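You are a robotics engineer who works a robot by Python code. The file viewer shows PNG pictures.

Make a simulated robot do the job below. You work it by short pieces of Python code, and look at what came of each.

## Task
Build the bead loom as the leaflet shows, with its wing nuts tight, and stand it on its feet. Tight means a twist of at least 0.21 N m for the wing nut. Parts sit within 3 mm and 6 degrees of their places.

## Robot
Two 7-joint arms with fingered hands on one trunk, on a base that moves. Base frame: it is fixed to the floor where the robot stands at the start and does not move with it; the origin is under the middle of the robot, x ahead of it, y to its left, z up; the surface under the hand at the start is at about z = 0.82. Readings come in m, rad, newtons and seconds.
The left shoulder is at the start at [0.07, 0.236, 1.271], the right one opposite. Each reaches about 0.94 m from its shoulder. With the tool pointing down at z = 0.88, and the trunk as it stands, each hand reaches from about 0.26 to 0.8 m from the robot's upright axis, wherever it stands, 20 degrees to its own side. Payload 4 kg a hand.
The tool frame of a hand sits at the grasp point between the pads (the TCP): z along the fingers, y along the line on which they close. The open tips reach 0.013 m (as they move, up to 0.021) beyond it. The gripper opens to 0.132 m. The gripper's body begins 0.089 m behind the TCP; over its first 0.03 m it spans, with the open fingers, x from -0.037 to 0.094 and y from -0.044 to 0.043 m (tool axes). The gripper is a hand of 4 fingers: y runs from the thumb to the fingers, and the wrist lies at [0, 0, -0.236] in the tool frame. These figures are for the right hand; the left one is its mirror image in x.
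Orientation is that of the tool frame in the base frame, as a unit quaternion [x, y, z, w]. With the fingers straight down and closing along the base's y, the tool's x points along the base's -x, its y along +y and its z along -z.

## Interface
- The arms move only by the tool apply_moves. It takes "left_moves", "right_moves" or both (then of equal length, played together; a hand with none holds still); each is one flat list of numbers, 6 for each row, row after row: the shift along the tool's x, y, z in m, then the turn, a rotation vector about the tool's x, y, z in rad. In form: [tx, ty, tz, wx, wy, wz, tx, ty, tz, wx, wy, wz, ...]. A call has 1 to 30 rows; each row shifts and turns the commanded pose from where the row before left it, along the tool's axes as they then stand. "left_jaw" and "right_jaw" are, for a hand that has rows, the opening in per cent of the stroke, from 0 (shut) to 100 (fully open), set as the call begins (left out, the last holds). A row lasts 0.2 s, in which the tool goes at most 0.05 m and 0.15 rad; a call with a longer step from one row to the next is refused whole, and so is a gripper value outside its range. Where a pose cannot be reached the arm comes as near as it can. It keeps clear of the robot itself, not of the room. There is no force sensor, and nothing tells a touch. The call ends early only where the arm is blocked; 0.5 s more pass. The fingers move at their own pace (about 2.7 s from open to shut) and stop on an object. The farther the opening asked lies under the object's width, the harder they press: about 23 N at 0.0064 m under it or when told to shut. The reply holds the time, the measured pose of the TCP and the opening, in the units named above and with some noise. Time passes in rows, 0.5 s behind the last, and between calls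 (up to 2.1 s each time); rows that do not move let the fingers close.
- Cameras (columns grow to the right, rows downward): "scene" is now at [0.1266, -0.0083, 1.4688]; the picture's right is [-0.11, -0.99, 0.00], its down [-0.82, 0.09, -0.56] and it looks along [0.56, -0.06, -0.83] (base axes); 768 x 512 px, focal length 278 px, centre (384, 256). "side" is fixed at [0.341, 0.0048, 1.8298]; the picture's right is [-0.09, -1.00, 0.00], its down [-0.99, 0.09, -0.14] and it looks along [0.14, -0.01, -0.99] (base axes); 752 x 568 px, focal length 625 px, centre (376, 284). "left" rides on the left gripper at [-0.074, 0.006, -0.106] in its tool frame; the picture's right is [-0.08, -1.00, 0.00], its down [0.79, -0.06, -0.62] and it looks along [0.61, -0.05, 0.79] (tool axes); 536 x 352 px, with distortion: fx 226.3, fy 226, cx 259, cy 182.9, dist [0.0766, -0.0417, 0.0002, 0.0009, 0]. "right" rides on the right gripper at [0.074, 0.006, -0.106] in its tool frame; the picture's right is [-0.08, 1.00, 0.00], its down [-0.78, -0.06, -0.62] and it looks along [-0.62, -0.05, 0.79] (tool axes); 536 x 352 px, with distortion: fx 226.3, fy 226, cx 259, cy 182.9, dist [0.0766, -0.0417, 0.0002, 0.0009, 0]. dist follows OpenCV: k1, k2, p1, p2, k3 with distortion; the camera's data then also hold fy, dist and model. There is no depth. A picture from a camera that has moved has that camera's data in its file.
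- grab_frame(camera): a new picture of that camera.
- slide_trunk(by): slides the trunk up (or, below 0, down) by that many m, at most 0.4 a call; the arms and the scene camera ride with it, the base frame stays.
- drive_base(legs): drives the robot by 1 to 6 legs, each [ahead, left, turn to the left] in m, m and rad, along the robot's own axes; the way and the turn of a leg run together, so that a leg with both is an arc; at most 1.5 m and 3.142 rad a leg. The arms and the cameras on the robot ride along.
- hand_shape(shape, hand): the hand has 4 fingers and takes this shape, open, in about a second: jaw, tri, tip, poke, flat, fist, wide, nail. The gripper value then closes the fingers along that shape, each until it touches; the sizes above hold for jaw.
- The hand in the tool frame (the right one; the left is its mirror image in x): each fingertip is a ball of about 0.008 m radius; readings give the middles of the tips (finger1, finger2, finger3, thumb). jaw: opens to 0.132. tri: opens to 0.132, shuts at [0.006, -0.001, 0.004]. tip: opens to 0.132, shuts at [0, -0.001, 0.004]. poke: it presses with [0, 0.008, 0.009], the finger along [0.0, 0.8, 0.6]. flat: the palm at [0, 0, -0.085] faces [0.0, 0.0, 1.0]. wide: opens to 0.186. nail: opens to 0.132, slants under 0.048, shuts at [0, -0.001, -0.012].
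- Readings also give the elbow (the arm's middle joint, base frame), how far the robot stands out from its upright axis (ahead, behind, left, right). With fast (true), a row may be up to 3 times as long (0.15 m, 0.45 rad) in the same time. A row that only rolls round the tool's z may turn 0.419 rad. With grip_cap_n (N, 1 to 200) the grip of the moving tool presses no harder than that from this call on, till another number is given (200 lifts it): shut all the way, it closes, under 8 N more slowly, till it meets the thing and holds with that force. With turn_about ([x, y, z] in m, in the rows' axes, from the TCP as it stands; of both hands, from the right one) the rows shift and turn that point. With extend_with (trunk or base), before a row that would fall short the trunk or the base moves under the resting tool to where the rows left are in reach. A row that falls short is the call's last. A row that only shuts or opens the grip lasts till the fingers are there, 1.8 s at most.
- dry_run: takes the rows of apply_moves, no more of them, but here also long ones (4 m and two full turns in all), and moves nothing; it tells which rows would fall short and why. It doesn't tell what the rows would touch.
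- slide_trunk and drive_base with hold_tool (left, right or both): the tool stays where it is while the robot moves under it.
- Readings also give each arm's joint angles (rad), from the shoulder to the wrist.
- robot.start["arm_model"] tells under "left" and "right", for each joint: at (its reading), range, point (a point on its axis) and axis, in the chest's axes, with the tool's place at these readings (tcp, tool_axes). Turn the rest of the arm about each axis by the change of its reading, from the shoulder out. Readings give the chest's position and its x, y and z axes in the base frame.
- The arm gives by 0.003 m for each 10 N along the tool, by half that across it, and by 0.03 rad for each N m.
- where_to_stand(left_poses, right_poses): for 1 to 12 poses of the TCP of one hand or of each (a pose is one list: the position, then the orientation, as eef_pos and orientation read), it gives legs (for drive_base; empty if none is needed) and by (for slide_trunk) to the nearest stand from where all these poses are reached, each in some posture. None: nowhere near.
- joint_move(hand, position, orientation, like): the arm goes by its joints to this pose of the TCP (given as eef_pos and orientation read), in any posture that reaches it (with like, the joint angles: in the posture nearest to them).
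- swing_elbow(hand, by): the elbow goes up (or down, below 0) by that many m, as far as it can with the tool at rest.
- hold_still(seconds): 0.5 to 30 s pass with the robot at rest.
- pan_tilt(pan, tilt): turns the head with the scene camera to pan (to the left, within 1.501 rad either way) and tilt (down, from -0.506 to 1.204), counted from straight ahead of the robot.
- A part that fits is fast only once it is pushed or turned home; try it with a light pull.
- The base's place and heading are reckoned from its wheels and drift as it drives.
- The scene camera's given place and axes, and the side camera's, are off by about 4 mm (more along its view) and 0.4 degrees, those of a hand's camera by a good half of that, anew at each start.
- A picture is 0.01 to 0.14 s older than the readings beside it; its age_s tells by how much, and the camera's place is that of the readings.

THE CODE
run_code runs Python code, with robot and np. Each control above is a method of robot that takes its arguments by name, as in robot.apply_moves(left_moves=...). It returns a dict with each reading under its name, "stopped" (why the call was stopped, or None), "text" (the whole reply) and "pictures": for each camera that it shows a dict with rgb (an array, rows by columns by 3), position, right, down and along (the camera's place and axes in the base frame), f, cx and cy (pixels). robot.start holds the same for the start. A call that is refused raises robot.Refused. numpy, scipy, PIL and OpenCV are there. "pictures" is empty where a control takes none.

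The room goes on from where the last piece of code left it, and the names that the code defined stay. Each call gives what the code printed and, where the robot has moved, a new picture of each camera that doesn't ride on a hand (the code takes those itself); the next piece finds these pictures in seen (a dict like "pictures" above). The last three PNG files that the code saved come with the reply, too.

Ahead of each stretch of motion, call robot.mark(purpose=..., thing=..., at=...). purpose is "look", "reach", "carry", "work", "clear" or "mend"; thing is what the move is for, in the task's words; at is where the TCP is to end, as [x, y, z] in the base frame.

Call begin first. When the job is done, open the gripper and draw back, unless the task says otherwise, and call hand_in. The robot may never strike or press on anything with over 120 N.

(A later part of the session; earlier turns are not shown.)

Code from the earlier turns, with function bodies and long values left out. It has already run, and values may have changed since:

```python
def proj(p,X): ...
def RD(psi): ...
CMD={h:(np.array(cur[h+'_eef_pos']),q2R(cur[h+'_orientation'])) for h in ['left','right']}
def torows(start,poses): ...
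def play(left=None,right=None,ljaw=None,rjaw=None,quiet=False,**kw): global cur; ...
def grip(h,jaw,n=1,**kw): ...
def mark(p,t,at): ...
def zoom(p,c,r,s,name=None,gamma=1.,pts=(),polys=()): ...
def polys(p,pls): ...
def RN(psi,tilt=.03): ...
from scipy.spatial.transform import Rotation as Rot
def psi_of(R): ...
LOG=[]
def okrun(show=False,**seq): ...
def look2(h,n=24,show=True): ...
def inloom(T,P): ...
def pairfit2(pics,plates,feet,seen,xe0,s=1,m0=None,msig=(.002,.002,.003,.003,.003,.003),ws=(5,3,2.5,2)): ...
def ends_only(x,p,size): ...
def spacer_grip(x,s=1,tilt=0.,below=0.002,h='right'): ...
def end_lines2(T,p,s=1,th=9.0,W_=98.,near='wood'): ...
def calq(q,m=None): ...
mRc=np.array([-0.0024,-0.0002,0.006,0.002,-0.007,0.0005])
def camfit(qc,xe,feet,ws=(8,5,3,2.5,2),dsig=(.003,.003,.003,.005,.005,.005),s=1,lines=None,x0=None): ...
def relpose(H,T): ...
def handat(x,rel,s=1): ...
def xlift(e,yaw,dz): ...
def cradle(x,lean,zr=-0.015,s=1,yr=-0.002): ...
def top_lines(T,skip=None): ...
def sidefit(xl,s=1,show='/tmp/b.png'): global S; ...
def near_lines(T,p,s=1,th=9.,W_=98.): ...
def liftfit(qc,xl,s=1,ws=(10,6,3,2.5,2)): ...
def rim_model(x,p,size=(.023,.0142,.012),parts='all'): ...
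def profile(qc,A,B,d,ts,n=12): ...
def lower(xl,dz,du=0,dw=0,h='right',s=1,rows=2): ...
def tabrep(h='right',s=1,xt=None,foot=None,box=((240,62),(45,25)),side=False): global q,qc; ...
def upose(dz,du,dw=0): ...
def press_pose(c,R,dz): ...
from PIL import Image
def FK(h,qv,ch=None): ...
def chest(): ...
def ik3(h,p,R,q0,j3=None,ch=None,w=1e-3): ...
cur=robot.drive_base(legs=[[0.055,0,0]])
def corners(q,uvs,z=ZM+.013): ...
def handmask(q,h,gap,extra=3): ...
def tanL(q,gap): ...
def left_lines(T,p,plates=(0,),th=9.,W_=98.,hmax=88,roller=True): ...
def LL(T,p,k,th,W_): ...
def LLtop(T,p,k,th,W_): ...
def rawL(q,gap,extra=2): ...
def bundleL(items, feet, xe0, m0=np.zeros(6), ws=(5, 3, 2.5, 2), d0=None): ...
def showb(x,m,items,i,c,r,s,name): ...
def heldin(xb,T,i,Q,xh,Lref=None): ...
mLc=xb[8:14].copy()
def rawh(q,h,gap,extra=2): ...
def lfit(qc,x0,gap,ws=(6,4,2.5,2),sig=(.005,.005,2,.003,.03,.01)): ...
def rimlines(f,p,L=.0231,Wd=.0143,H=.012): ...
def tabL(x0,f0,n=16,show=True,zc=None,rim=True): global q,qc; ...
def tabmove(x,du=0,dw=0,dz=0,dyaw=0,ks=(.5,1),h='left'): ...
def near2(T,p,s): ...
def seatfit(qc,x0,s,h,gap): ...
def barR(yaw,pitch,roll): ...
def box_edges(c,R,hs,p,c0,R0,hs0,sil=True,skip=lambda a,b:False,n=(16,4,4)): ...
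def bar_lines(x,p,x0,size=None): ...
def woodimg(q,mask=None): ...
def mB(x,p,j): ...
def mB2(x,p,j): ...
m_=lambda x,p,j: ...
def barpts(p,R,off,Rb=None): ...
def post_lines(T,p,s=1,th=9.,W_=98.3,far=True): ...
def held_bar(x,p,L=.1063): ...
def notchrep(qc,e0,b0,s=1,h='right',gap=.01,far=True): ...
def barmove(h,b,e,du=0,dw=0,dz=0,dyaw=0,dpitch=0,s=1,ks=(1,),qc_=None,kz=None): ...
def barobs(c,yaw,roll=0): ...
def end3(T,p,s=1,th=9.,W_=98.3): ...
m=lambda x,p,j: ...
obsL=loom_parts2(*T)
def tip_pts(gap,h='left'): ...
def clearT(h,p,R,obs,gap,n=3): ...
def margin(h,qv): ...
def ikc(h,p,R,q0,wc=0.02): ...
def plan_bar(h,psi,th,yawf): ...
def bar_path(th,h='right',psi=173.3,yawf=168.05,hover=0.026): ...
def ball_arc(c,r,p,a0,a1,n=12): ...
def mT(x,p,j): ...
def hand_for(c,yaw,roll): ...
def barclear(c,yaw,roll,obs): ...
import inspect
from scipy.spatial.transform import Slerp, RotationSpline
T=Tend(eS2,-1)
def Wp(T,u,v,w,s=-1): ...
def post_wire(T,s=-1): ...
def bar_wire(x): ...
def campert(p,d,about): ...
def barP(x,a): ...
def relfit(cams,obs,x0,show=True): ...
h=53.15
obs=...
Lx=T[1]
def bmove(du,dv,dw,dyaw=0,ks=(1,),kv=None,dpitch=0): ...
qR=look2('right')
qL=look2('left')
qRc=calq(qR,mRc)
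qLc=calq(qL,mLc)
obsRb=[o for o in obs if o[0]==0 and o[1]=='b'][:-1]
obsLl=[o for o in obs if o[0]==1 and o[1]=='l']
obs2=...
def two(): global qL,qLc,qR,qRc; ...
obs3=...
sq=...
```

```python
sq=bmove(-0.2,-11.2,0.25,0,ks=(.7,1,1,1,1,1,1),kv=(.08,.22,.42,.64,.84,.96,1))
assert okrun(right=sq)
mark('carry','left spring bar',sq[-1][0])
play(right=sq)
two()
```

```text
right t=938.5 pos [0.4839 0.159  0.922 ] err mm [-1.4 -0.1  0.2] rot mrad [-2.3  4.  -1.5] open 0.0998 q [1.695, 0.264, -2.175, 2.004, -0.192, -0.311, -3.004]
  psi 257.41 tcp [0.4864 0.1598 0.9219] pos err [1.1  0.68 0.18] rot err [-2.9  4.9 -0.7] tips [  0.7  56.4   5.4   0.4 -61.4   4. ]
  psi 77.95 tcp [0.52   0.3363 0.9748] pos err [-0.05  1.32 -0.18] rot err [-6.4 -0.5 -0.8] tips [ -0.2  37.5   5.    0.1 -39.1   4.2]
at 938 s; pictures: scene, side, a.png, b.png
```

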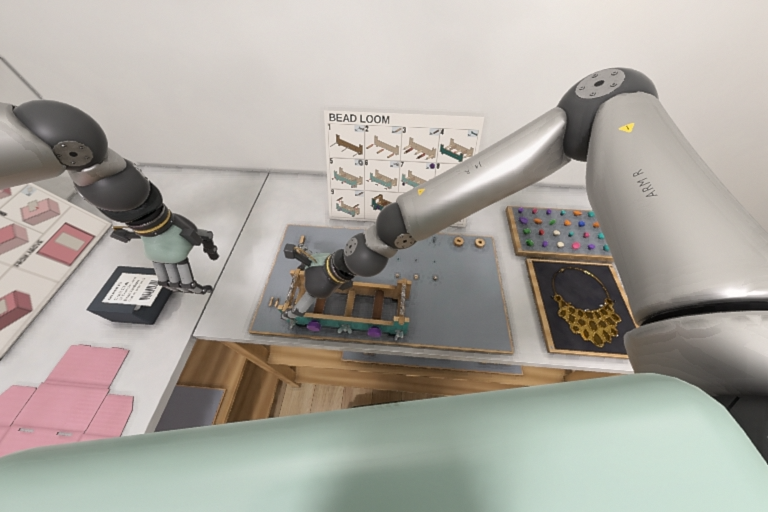

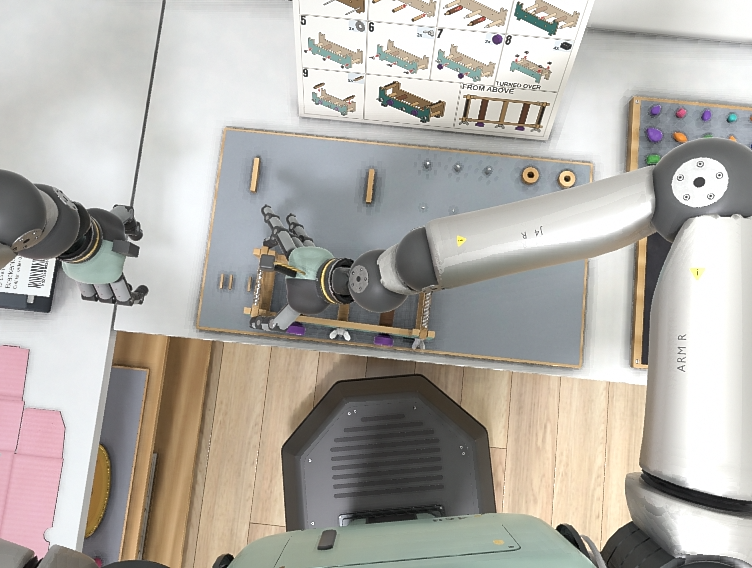

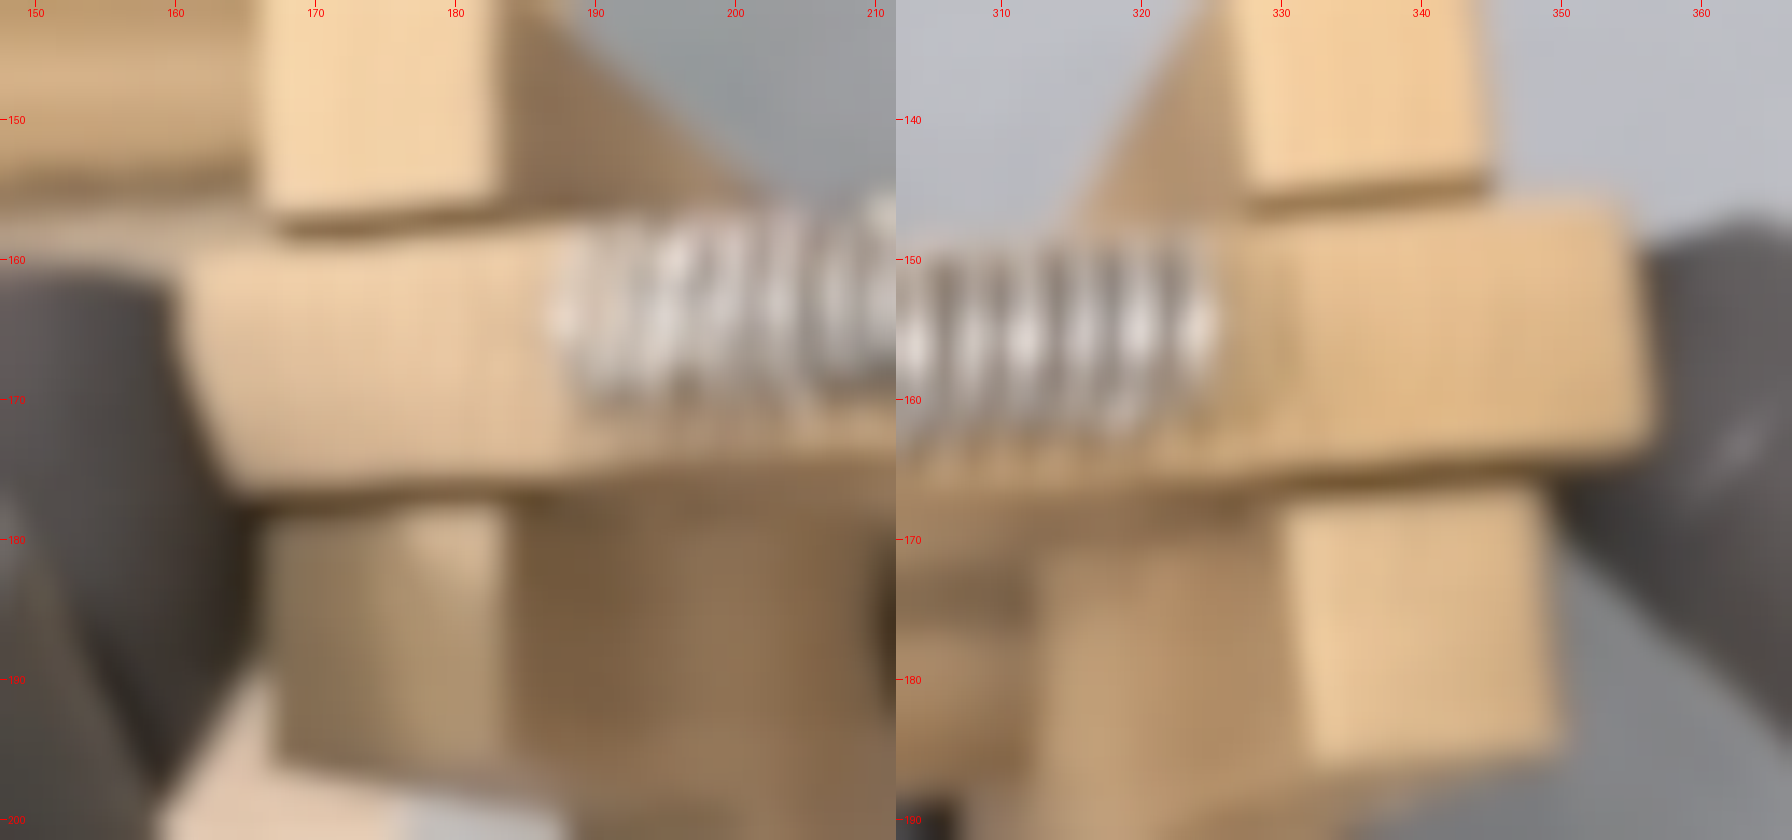

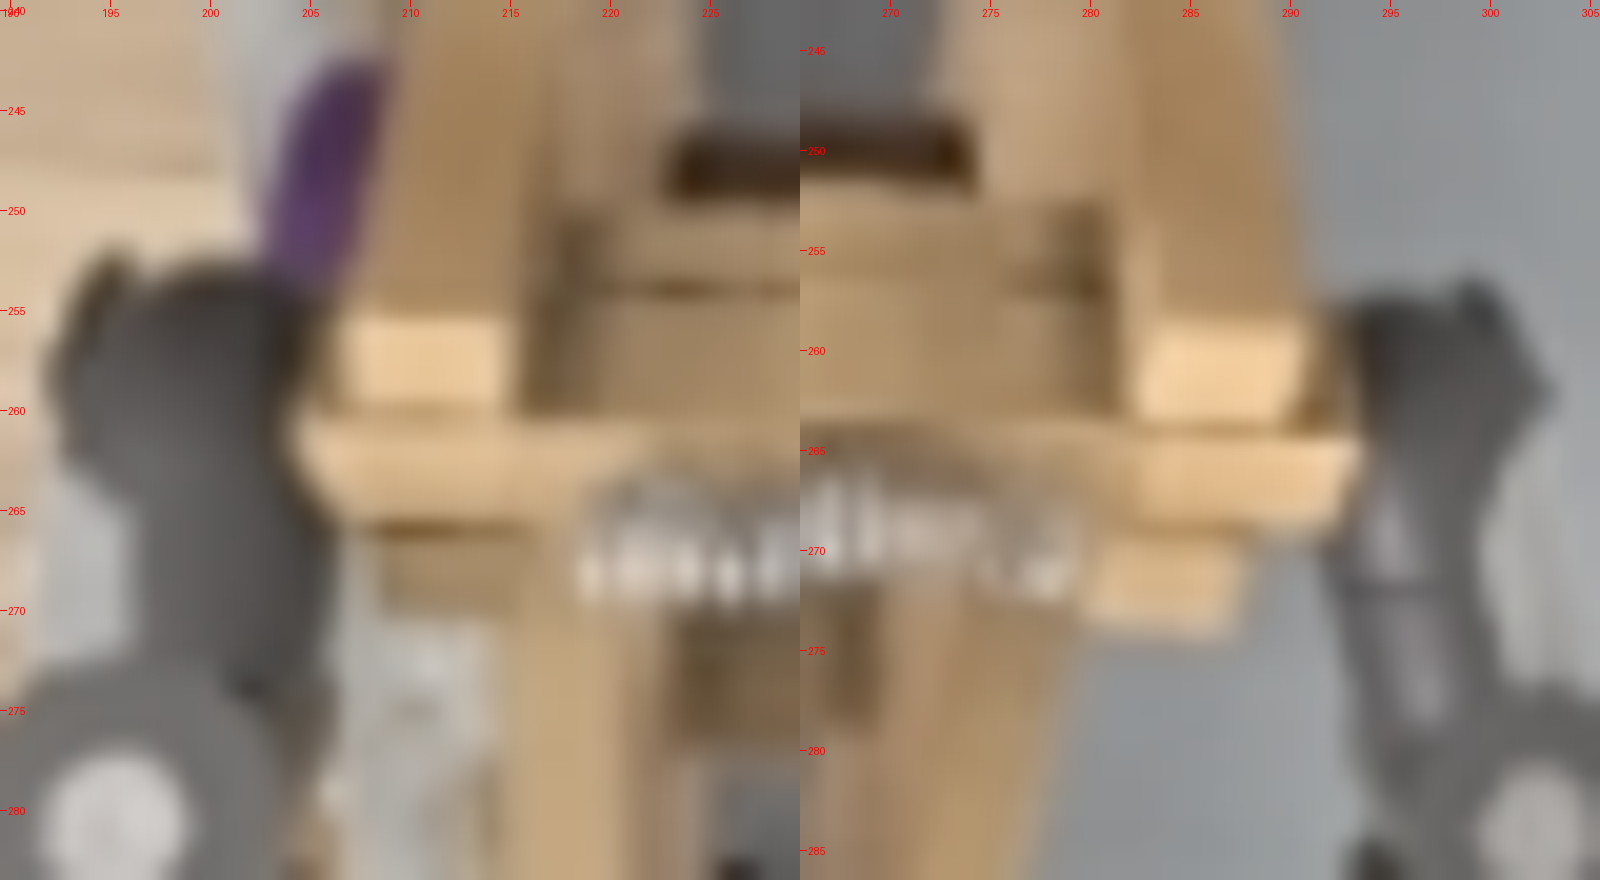

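```python
for r,c in LOG[-22:]:
    print(round(r['t'],1),np.round(c['right'][0],4),round(psi_of(c['right'][1])%360,1),np.round(r['right_eef_pos'],4),r['right_opening'],(np.array(r['right_fingertips'])[[1,3]]*1e3).round(1).tolist())
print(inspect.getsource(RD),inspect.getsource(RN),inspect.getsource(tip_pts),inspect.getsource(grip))
```

```text
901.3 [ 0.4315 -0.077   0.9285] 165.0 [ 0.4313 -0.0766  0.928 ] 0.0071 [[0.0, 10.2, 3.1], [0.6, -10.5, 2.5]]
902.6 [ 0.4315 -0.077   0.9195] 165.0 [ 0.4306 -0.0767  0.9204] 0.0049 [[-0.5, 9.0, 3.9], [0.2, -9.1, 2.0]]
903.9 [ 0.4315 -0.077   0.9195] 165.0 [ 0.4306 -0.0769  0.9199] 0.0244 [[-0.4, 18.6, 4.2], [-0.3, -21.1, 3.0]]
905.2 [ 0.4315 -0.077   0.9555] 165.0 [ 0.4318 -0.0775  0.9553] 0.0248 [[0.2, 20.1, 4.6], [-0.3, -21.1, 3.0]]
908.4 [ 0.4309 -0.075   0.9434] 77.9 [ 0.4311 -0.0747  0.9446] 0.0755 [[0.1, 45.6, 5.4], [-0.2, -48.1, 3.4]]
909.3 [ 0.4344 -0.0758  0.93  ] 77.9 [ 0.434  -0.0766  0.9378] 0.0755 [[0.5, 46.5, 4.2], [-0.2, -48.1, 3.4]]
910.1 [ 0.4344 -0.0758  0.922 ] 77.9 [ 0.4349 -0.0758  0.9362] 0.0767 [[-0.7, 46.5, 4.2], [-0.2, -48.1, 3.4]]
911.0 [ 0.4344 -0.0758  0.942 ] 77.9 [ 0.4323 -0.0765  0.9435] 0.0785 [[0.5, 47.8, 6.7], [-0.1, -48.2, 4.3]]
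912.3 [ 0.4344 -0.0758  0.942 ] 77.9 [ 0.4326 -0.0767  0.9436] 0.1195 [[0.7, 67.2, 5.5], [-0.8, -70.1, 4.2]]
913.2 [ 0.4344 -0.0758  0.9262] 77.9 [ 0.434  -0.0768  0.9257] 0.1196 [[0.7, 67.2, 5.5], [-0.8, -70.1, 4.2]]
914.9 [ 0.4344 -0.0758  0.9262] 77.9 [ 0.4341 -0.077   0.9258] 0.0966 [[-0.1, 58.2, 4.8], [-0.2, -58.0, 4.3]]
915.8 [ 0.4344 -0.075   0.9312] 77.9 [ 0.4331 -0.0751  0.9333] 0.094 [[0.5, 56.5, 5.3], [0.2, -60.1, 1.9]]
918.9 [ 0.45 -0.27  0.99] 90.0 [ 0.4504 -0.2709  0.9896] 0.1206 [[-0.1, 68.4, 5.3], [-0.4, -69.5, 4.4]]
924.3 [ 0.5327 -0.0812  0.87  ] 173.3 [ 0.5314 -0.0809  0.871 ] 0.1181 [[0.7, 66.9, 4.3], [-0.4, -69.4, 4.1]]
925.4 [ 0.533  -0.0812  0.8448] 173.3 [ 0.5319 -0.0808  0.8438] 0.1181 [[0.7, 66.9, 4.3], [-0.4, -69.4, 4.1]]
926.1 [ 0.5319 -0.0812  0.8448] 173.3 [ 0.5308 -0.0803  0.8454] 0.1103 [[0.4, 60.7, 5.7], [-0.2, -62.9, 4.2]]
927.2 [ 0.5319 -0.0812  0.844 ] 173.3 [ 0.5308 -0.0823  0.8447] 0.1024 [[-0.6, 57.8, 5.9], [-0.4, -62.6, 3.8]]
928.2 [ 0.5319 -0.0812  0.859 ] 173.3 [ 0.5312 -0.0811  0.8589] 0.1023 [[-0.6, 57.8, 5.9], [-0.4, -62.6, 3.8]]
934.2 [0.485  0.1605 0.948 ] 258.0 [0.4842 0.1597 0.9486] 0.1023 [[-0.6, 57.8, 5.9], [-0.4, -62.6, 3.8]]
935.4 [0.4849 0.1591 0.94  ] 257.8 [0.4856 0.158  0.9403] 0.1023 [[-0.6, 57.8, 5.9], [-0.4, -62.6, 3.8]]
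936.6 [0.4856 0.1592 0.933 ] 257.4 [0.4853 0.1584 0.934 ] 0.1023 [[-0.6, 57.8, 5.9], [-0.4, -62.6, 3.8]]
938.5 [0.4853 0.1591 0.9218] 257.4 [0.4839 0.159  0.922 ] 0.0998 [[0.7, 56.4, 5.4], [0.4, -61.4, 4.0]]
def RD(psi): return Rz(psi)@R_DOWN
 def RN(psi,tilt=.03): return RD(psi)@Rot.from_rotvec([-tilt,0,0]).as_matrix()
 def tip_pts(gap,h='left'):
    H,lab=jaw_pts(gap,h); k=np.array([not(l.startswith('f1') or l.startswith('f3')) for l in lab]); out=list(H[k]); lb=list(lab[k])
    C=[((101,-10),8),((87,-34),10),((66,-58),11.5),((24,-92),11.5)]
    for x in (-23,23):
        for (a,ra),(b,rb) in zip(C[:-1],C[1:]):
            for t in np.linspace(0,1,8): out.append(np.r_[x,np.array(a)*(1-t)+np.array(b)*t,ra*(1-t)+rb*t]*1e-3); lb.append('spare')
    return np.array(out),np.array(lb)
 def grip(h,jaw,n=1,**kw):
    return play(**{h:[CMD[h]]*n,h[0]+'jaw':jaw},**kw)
at 938 s; pictures: none, as the robot has not moved
```

```python
cBL=np.array([0.4852,0.1635,0.9215])
OBL=obsL+barobs(cBL,168.05)
p0,R0=CMD['right']
def uprightpose(lean=0,z=0.944):
    R=RD(258.0)@Rot.from_euler('y',lean,degrees=True).as_matrix()
    ball=np.array([cBL[0],cBL[1],z-0.0044]); return ball-R@np.array([0,-0.0013,0.0044]),R
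print('lean now',Rot.from_matrix(RD(258).T@R0).as_rotvec(degrees=True))
sm=lambda x:(lambda t:t*t*(3-2*t))(np.clip(x,0,1))
ball0=p0+R0@np.array([0,-0.0013,0.0044])
for lean in (0,):
    p1,R1=uprightpose(lean); ball1=p1+R1@np.array([0,-0.0013,0.0044]); sl=Slerp([0,1],Rot.from_matrix([R0,R1]))
    up=[]
    for k in np.linspace(0,1,11)[1:]:
        R=sl(sm(k)).as_matrix(); b=ball0+(ball1-ball0)*sm(k); b[2]=ball0[2]+(ball1[2]+.002-ball0[2])*sm(k/.55)
        up.append((b-R@np.array([0,-0.0013,0.0044]),R))
    print(lean,okrun(show=True,right=up+[(up[-1][0]-[0,0,.024],up[-1][1])]))
    rw=np.array(torows(CMD['right'],up)).reshape(-1,6); print(np.linalg.norm(rw[:,3:],axis=1).max())
    for p,R in up: print(p.round(4),clearT('right',p,R,OBL,0.119,2),clearT('right',p,R,OBL,0.077,1))
print(robot.start['arm_model']['right']['range'])
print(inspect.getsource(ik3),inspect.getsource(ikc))
```

```text
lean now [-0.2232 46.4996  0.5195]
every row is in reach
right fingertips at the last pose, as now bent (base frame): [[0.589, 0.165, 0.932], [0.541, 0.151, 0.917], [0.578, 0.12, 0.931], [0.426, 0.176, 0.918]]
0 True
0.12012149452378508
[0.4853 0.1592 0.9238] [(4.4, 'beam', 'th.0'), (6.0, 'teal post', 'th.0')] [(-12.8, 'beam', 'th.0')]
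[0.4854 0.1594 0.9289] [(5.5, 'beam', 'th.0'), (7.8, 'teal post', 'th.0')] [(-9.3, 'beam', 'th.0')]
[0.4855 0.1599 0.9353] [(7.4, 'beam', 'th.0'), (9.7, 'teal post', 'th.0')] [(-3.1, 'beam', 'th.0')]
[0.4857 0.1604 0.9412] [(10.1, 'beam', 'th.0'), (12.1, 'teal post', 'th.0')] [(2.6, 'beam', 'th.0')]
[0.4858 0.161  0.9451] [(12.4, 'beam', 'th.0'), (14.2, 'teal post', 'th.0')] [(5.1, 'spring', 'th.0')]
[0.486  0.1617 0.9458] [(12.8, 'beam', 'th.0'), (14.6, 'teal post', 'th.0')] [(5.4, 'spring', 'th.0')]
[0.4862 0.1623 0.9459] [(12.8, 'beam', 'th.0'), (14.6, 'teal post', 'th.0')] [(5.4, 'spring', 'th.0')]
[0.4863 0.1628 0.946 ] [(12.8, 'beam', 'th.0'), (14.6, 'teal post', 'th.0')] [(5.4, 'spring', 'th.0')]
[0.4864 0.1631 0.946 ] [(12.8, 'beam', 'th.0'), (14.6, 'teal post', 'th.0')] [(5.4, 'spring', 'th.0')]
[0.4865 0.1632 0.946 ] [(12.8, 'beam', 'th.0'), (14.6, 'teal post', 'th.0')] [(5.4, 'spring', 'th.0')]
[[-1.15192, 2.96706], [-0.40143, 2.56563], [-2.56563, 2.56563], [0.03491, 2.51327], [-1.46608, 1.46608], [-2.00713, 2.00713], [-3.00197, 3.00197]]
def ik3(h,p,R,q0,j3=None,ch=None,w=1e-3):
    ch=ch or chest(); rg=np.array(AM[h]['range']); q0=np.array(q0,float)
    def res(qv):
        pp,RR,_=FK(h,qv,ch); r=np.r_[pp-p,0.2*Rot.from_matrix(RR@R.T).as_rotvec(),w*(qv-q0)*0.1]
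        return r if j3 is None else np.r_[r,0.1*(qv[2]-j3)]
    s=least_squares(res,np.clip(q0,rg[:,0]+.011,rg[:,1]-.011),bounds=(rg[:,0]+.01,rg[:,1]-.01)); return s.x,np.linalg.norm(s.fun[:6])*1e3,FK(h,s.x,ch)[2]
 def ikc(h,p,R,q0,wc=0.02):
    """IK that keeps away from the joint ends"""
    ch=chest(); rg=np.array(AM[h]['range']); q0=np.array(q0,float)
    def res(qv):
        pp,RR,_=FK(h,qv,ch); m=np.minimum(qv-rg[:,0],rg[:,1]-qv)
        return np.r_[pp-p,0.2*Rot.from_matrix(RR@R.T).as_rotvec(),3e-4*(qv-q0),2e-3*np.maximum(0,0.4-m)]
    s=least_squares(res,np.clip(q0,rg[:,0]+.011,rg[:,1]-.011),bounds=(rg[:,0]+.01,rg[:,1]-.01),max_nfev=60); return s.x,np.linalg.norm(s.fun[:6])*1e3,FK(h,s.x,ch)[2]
at 938 s; pictures: scene, side
```

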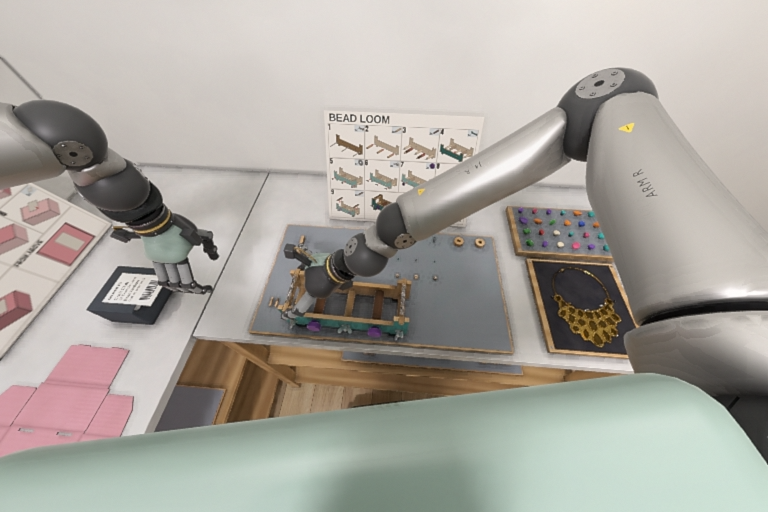

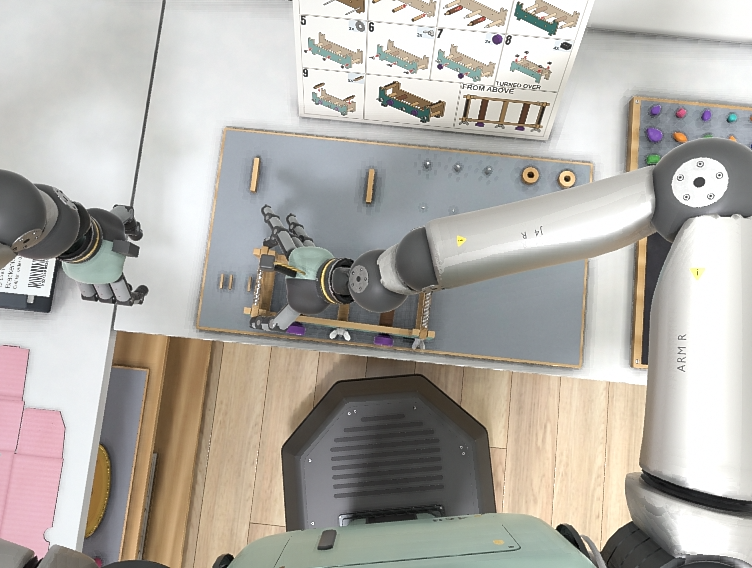

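```python
q=np.array(cur['right_joint angles'])
for p,R in up[1::2]+[(up[-1][0]-[0,0,.024],up[-1][1])]:
    q,e,_=ik3('right',p,R,q); print(q.round(2),round(e,2))
for p,R in up[1::2]: 
    q,e,_=ikc('right',p,R,q); print('c',q.round(2),round(e,2))
```

```text
[ 1.75  0.22 -2.15  1.99 -0.3  -0.26 -2.9 ] 0.0
[ 1.91  0.06 -2.13  1.92 -0.49 -0.09 -2.68] 0.0
[ 1.98 -0.11 -2.1   1.76 -0.69  0.15 -2.58] 0.0
[ 2.02 -0.28 -2.11  1.58 -0.82  0.38 -2.58] 0.0
[ 2.01 -0.34 -2.1   1.49 -0.91  0.46 -2.63] 0.0
[ 1.94 -0.35 -2.11  1.46 -0.93  0.42 -2.65] 0.0
c [ 1.87  0.13 -2.29  1.99 -0.15 -0.25 -2.82] 0.01
c [ 1.96  0.03 -2.19  1.92 -0.41 -0.08 -2.64] 0.0
c [ 1.92 -0.08 -2.02  1.75 -0.78  0.12 -2.63] 0.0
c [ 1.9  -0.22 -1.97  1.55 -1.02  0.29 -2.69] 0.01
c [ 1.92 -0.31 -2.    1.45 -1.07  0.39 -2.71] 0.01
at 938 s; pictures: none, as the robot has not moved
```

```python
mark('reach','left spring bar',up[-1][0])
play(right=[CMD['right']]*2+up[:5],rjaw=0.119,grip_cap_n=200)
play(right=up[5:],rjaw=0.077)
qR=look2('right'); qL=look2('left'); qRc=calq(qR,mRc); qLc=calq(qL,mLc)
xb=np.r_[cBL,168.05,0,0]
t,R=qR['tool']; tips=[t+R@a for a in qR['tips'][[1,3]]]
print([inloom(T,a) for a in tips])
u=proj(qRc,cBL); zoom(qRc,u,(110,50),6,'/tmp/a.png',gamma=.8,pts=[proj(qRc,a) for a in tips]+[proj(qRc,[a[0],a[1],.9265]) for a in tips],polys=polys(qRc,post_wire(T)))
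u=proj(qLc,cBL); zoom(qLc,u+[0,8],(62,32),10,'/tmp/b.png',gamma=.8,pts=[proj(qLc,a) for a in tips]+[proj(qLc,[a[0],a[1],.9265]) for a in tips])
```

```text
right t=941.4 pos [0.4859 0.1608 0.9439] err mm [ 0.1 -0.2 -1.2] rot mrad [ 2.5  0.2 -1.4] open 0.1194 q [1.913, 0.005, -2.056, 1.859, -0.654, 0.003, -2.637]
right t=942.9 pos [0.485  0.163  0.9471] err mm [-1.5 -0.2  1.1] rot mrad [-2.2  5.9 -0.3] open 0.0778 q [1.998, -0.333, -2.075, 1.492, -0.948, 0.45, -2.637]
  psi 257.93 tcp [0.4872 0.1626 0.9462] pos err [ 0.75 -0.62  0.16] rot err [-2.8  2.7 -1.2] tips [  0.3  44.8   5.5   0.5 -51.6   3.7]
  psi 77.94 tcp [0.5199 0.3363 0.9749] pos err [-0.06  1.27 -0.11] rot err [-6.  -0.6 -1. ] tips [ -0.2  37.5   5.    0.1 -39.1   4.2]
[array([-122.66,   74.06,    2.28]), array([-123.06,   76.06,   98.68])]
at 943 s; pictures: scene, side, a.png, b.png
```

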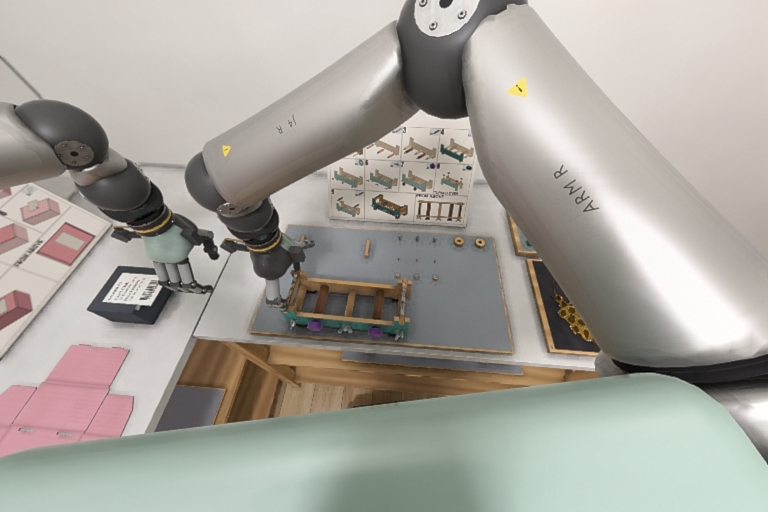

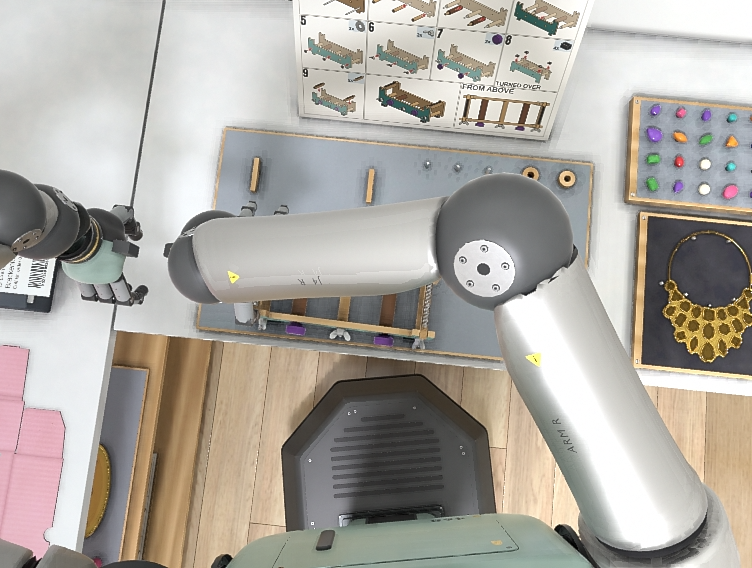

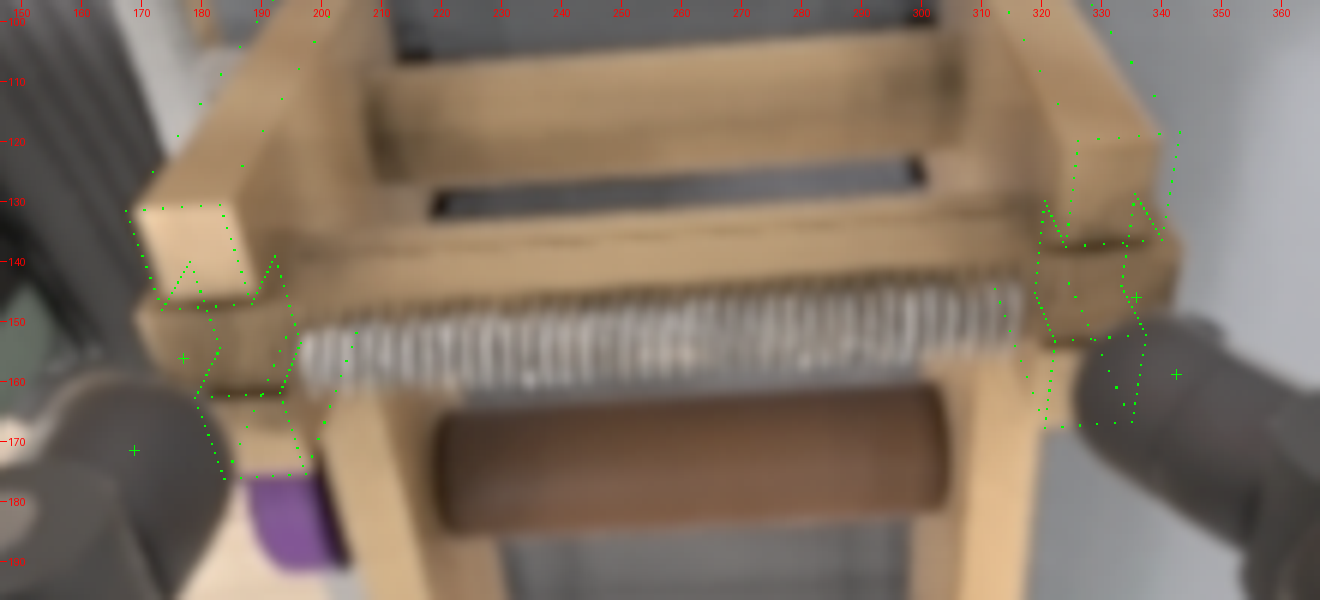

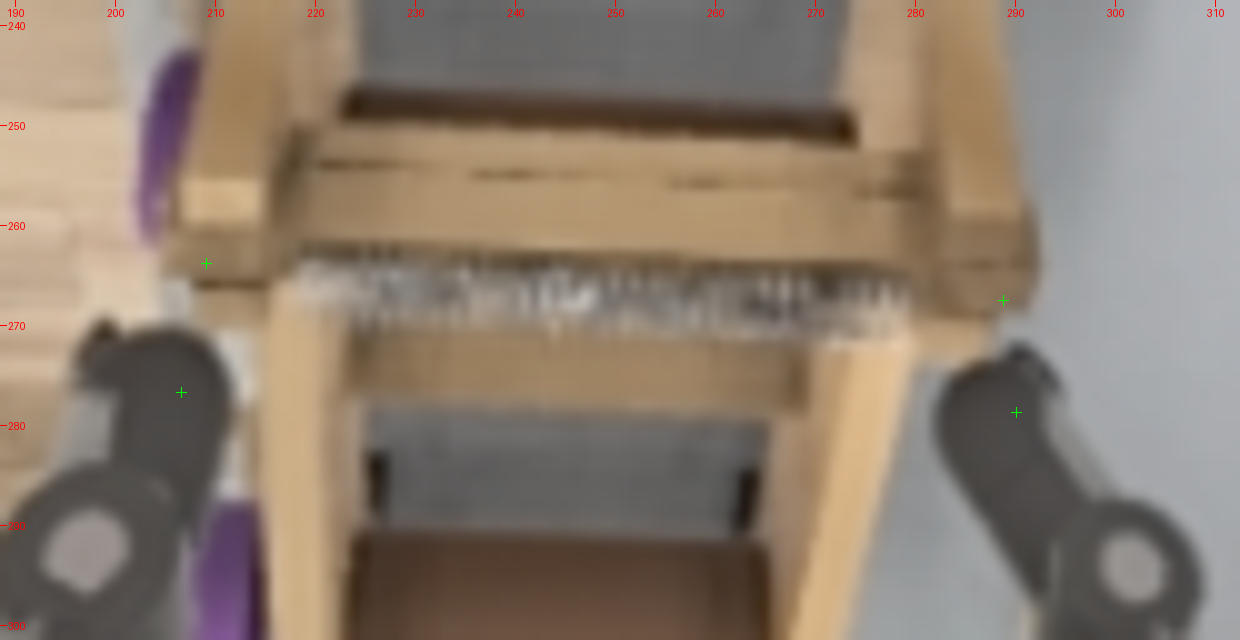

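```python
p,R=CMD['right']; d=(-Lx[:,0]*0.5+Lx[:,2]*(-2.0))*1e-3
pr=[(np.r_[(p+d*k)[:2],z],R) for k,z in ((.6,.9445),(1,.942),(1,.9385),(1,.934),(1,.929),(1,.925),(1,.9225),(1,.922))]
assert okrun(right=pr)
mark('work','left spring bar',pr[-1][0])
play(right=pr,rjaw=0.074)
qR=look2('right',12); qL=look2('left',12); qRc=calq(qR,mRc); qLc=calq(qL,mLc)
u=proj(qRc,cBL); zoom(qRc,u,(110,50),6,'/tmp/a.png',gamma=.8)
u=proj(qLc,cBL); zoom(qLc,u+[0,8],(62,32),10,'/tmp/b.png',gamma=.8)
```

```text
right t=945.0 pos [0.4881 0.1636 0.9371] err mm [-0.4  0.3 15.1] rot mrad [ 2.2 -5.9 -1.6] open 0.0728 q [1.976, -0.347, -2.098, 1.463, -0.935, 0.438, -2.648]
  psi 257.89 tcp [0.4903 0.1654 0.9377] pos err [ 1.81  2.09 15.66] rot err [ 1.7 -6.4 -1.9] tips [ -0.5  43.9   4.4   0.1 -47.9   2. ]
  psi 77.93 tcp [0.5195 0.3347 0.9765] pos err [-0.53 -0.27  1.45] rot err [-4.5 -3.8 -1.3] tips [ -0.2  37.5   5.    0.1 -39.1   4.2]
at 945 s; pictures: scene, side, a.png, b.png
```

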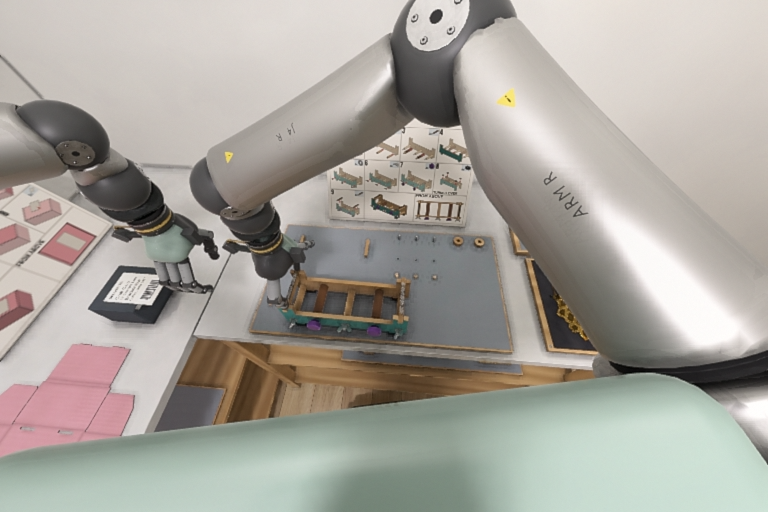

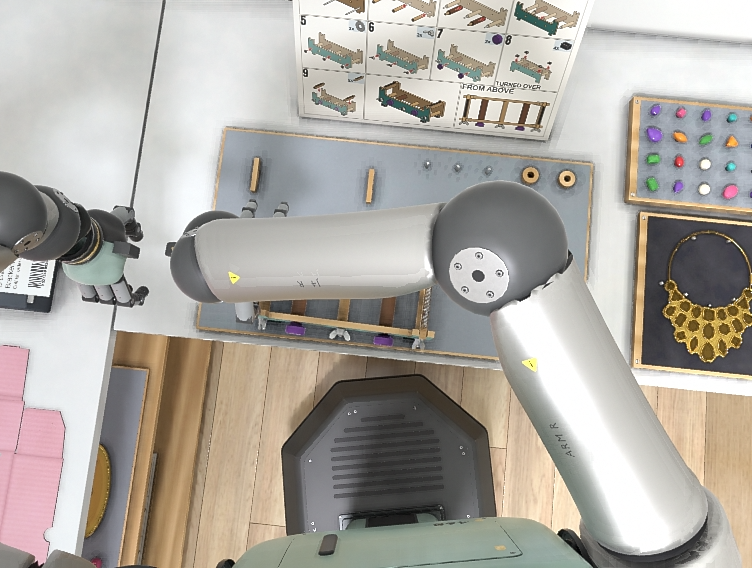

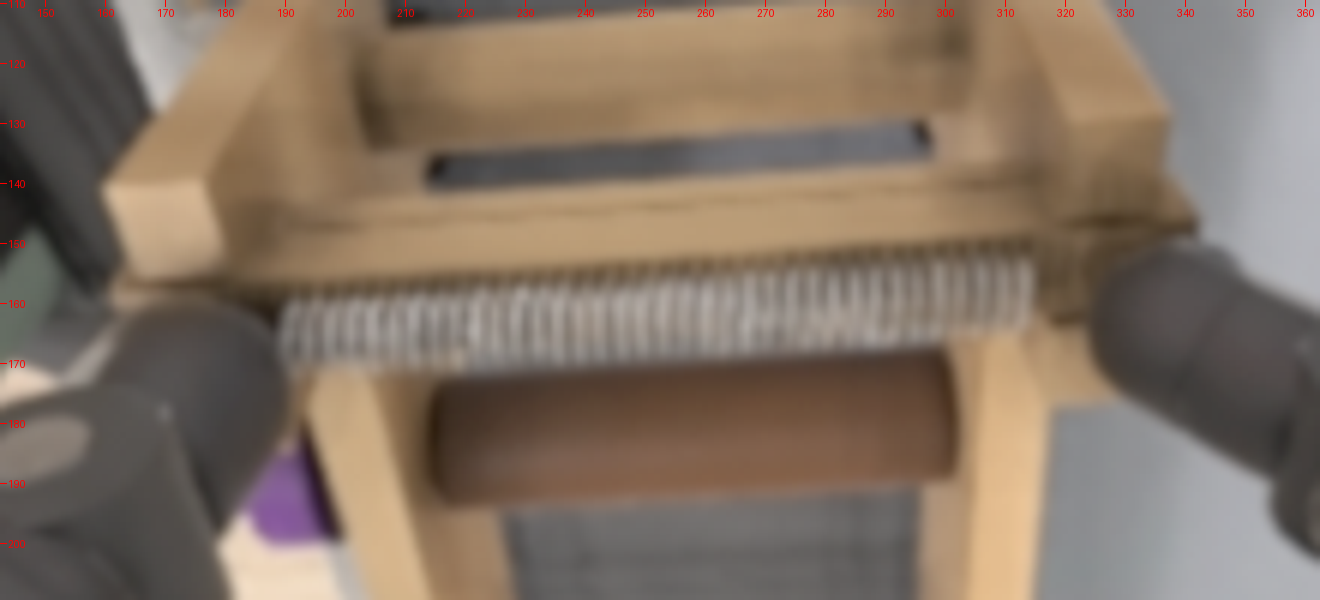

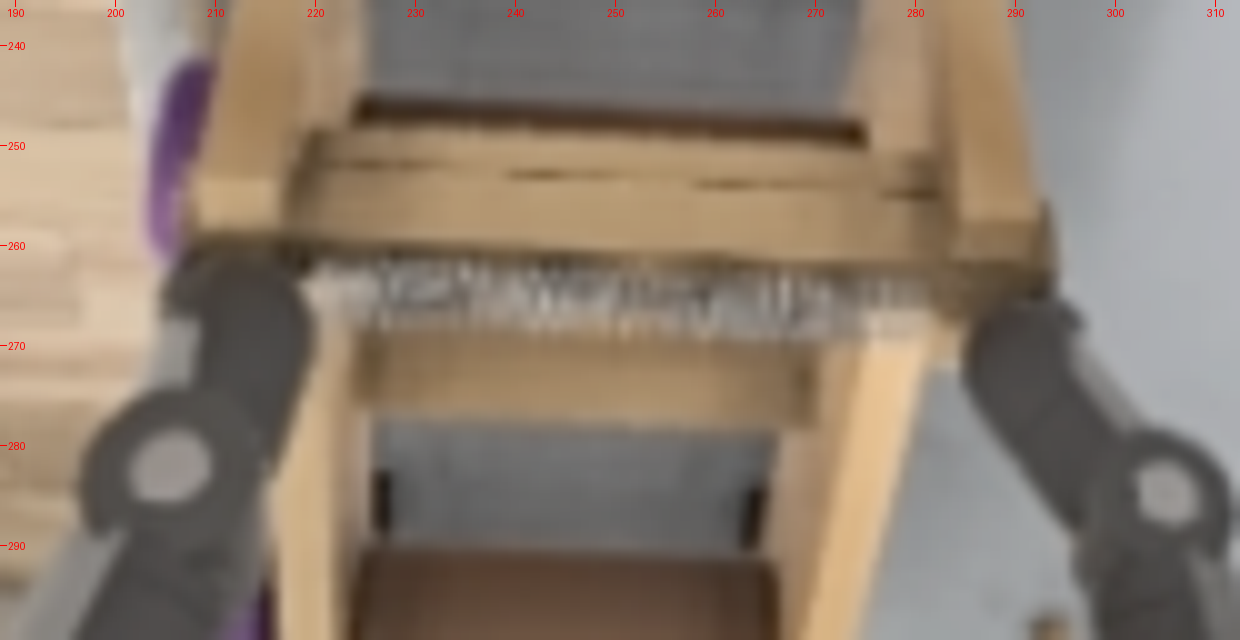

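```python
p,R=CMD['right']; pxy=(up[-1][0]+(-Lx[:,0]*0.5)*1e-3)[:2]
r1=[(np.r_[p[:2],z],R) for z in (.927,.935,.9415)]
r2=[(np.r_[p[:2]+(pxy-p[:2])*k,z],R) for k,z in ((.3,.9445),(.6,.9455),(.9,.9455),(1,.9445),(1,.9415),(1,.936),(1,.930),(1,.9268),(1,.9258))]
print([clearT('right',*a,OBL,0.119,1) for a in r2[4:]])
assert okrun(right=r1+r2)
mark('work','left spring bar',r2[-1][0])
play(right=r1,quiet=True); play(right=r2,rjaw=0.119)
qL0=calq(look2('left',12),mLc)
u=proj(qL0,cBL); zoom(qL0,u+[0,4],(66,30),10,'/tmp/a.png',gamma=.8)
qR=look2('right',12); qRc=calq(qR,mRc); u=proj(qRc,cBL); zoom(qRc,u,(130,50),5,'/tmp/b.png',gamma=.8)
```

```text
[[(9.8, 'beam', 'th.0')], [(7.2, 'beam', 'th.0')], [(5.6, 'beam', 'th.0')], [(4.8, 'beam', 'th.0')], [(4.6, 'beam', 'th.0')]]
right t=948.4 pos [0.4859 0.1634 0.9255] err mm [-0.7 -0.3 -0.3] rot mrad [-2.8  0.3 -0.3] open 0.1188 q [1.962, -0.349, -2.105, 1.478, -0.927, 0.422, -2.635]
  psi 77.89 tcp [0.5219 0.3362 0.9755] pos err [1.88 1.15 0.53] rot err [-5.3 -1.6 -2. ] tips [ -0.2  37.5   5.    0.1 -39.1   4.2]
  psi 257.99 tcp [0.4872 0.1636 0.926 ] pos err [ 0.67 -0.12  0.17] rot err [-1.8  2.2 -0.2] tips [  0.6  67.9   5.6  -0.4 -69.9   3.7]
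at 948 s; pictures: scene, side, a.png, b.png
```

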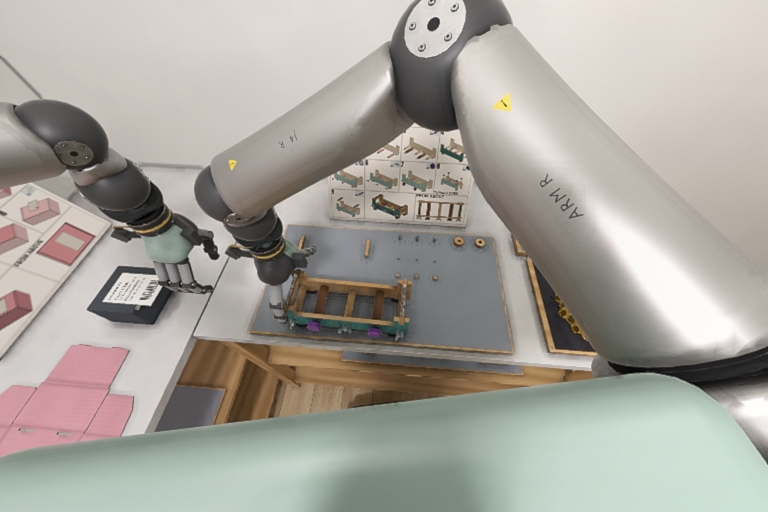

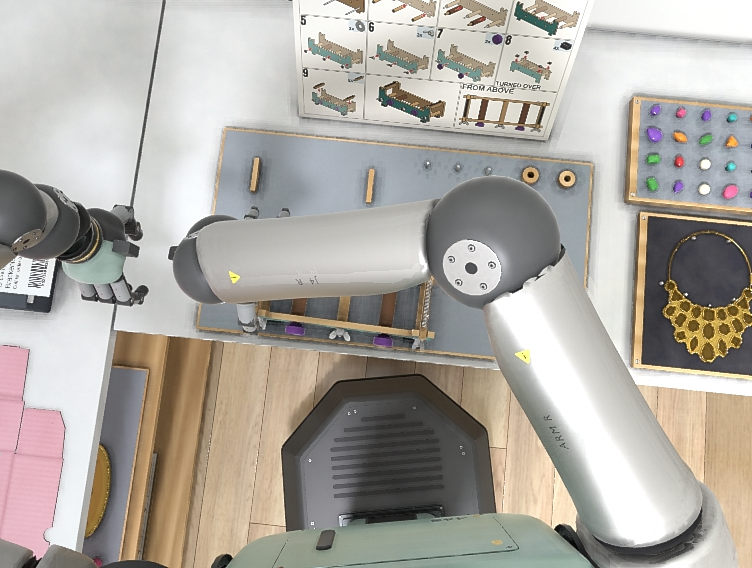

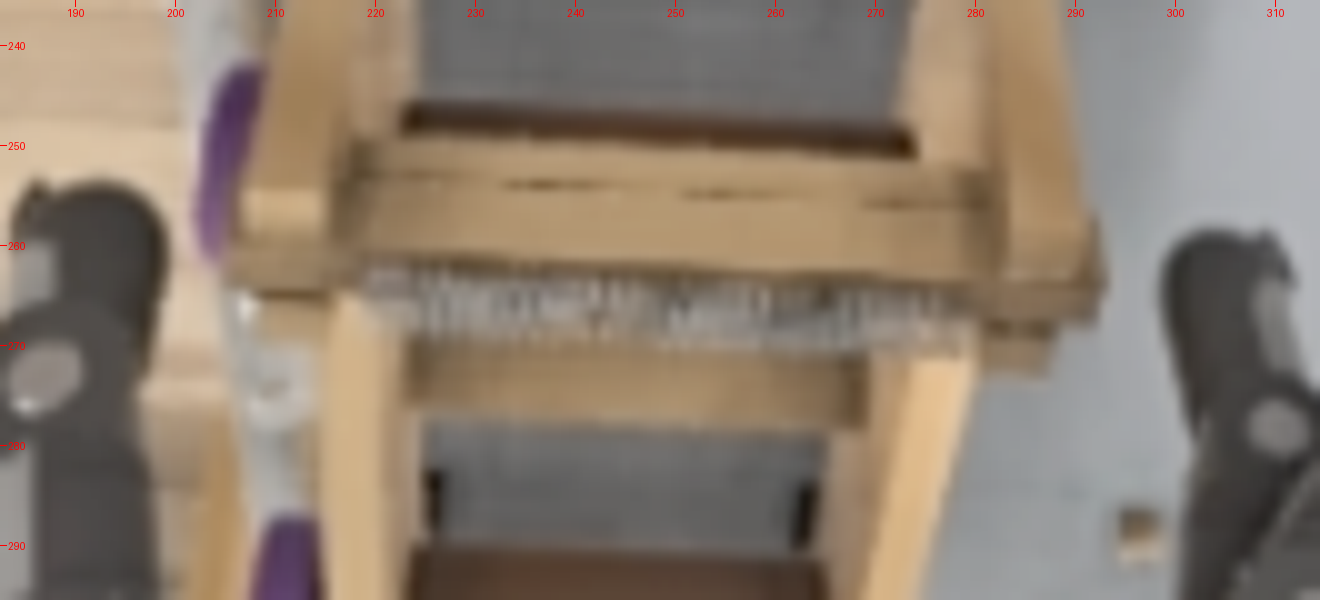

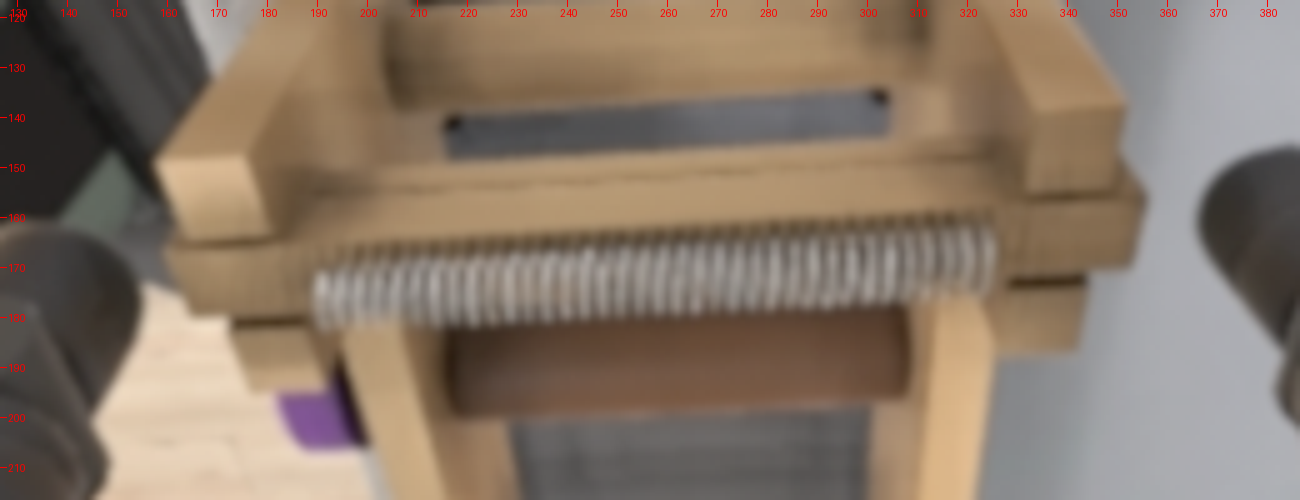

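```python
p,R=CMD['right']; pp=(p-[0,0,.0015],R)
mark('work','left spring bar',pp[0]+[0,0,.004])
play(right=[(p-[0,0,.001],R)]+[pp]*4,rjaw=0.101,grip_cap_n=8)
qL1=calq(look2('left',12),mLc); qR1=look2('right',12)
play(right=[(pp[0]+[0,0,d],R) for d in (.0015,.003,.004)])
qL2=calq(look2('left',12),mLc); qR2=look2('right',12)
u=proj(qL0,cBL); im=Image.new('RGB',(1320,1200)); im.paste(zoom(qL1,u+[0,-4],(66,30),10,gamma=.8),(0,0)); im.paste(zoom(qL2,u+[0,-4],(66,30),10,gamma=.8),(0,600)); im.save('/tmp/a.png')
im=Image.new('RGB',(1300,1000)); im.paste(zoom(qR1,(258,168),(130,50),5,gamma=.8),(0,0)); im.paste(zoom(qR2,(258,168),(130,50),5,gamma=.8),(0,500)); im.save('/tmp/b.png')
```

```text
right t=950.0 pos [0.4863 0.1631 0.9252] err mm [-0.3 -0.6  0.9] rot mrad [-0.  -0.  -0.3] open 0.1013 q [1.958, -0.351, -2.107, 1.475, -0.927, 0.421, -2.637]
  psi 77.87 tcp [0.5219 0.3361 0.9755] pos err [1.86 1.06 0.52] rot err [-5.2 -1.6 -2.2] tips [ -0.2  37.5   5.    0.1 -39.1   4.2]
  psi 258.01 tcp [0.4878 0.1636 0.925 ] pos err [ 1.17 -0.12  0.65] rot err [-2.6  3.3  0.2] tips [ -0.8  56.6   6.1   0.2 -61.5   4.5]
right t=951.1 pos [0.485  0.1647 0.9277] err mm [-1.6  1.  -0.6] rot mrad [-2.8  0.3 -0.3] open 0.0984 q [1.967, -0.349, -2.101, 1.478, -0.93, 0.426, -2.635]
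  psi 77.88 tcp [0.5219 0.3362 0.9754] pos err [1.87 1.15 0.43] rot err [-5.3 -1.6 -2.1] tips [ -0.2  37.5   5.    0.1 -39.1   4.2]
  psi 258.0 tcp [0.4881 0.1641 0.9277] pos err [ 1.51  0.4  -0.59] rot err [-1.5  0.1 -0. ] tips [  0.3  55.3   5.1  -0.1 -61.    4. ]
at 951 s; pictures: scene, side, a.png, b.png
```

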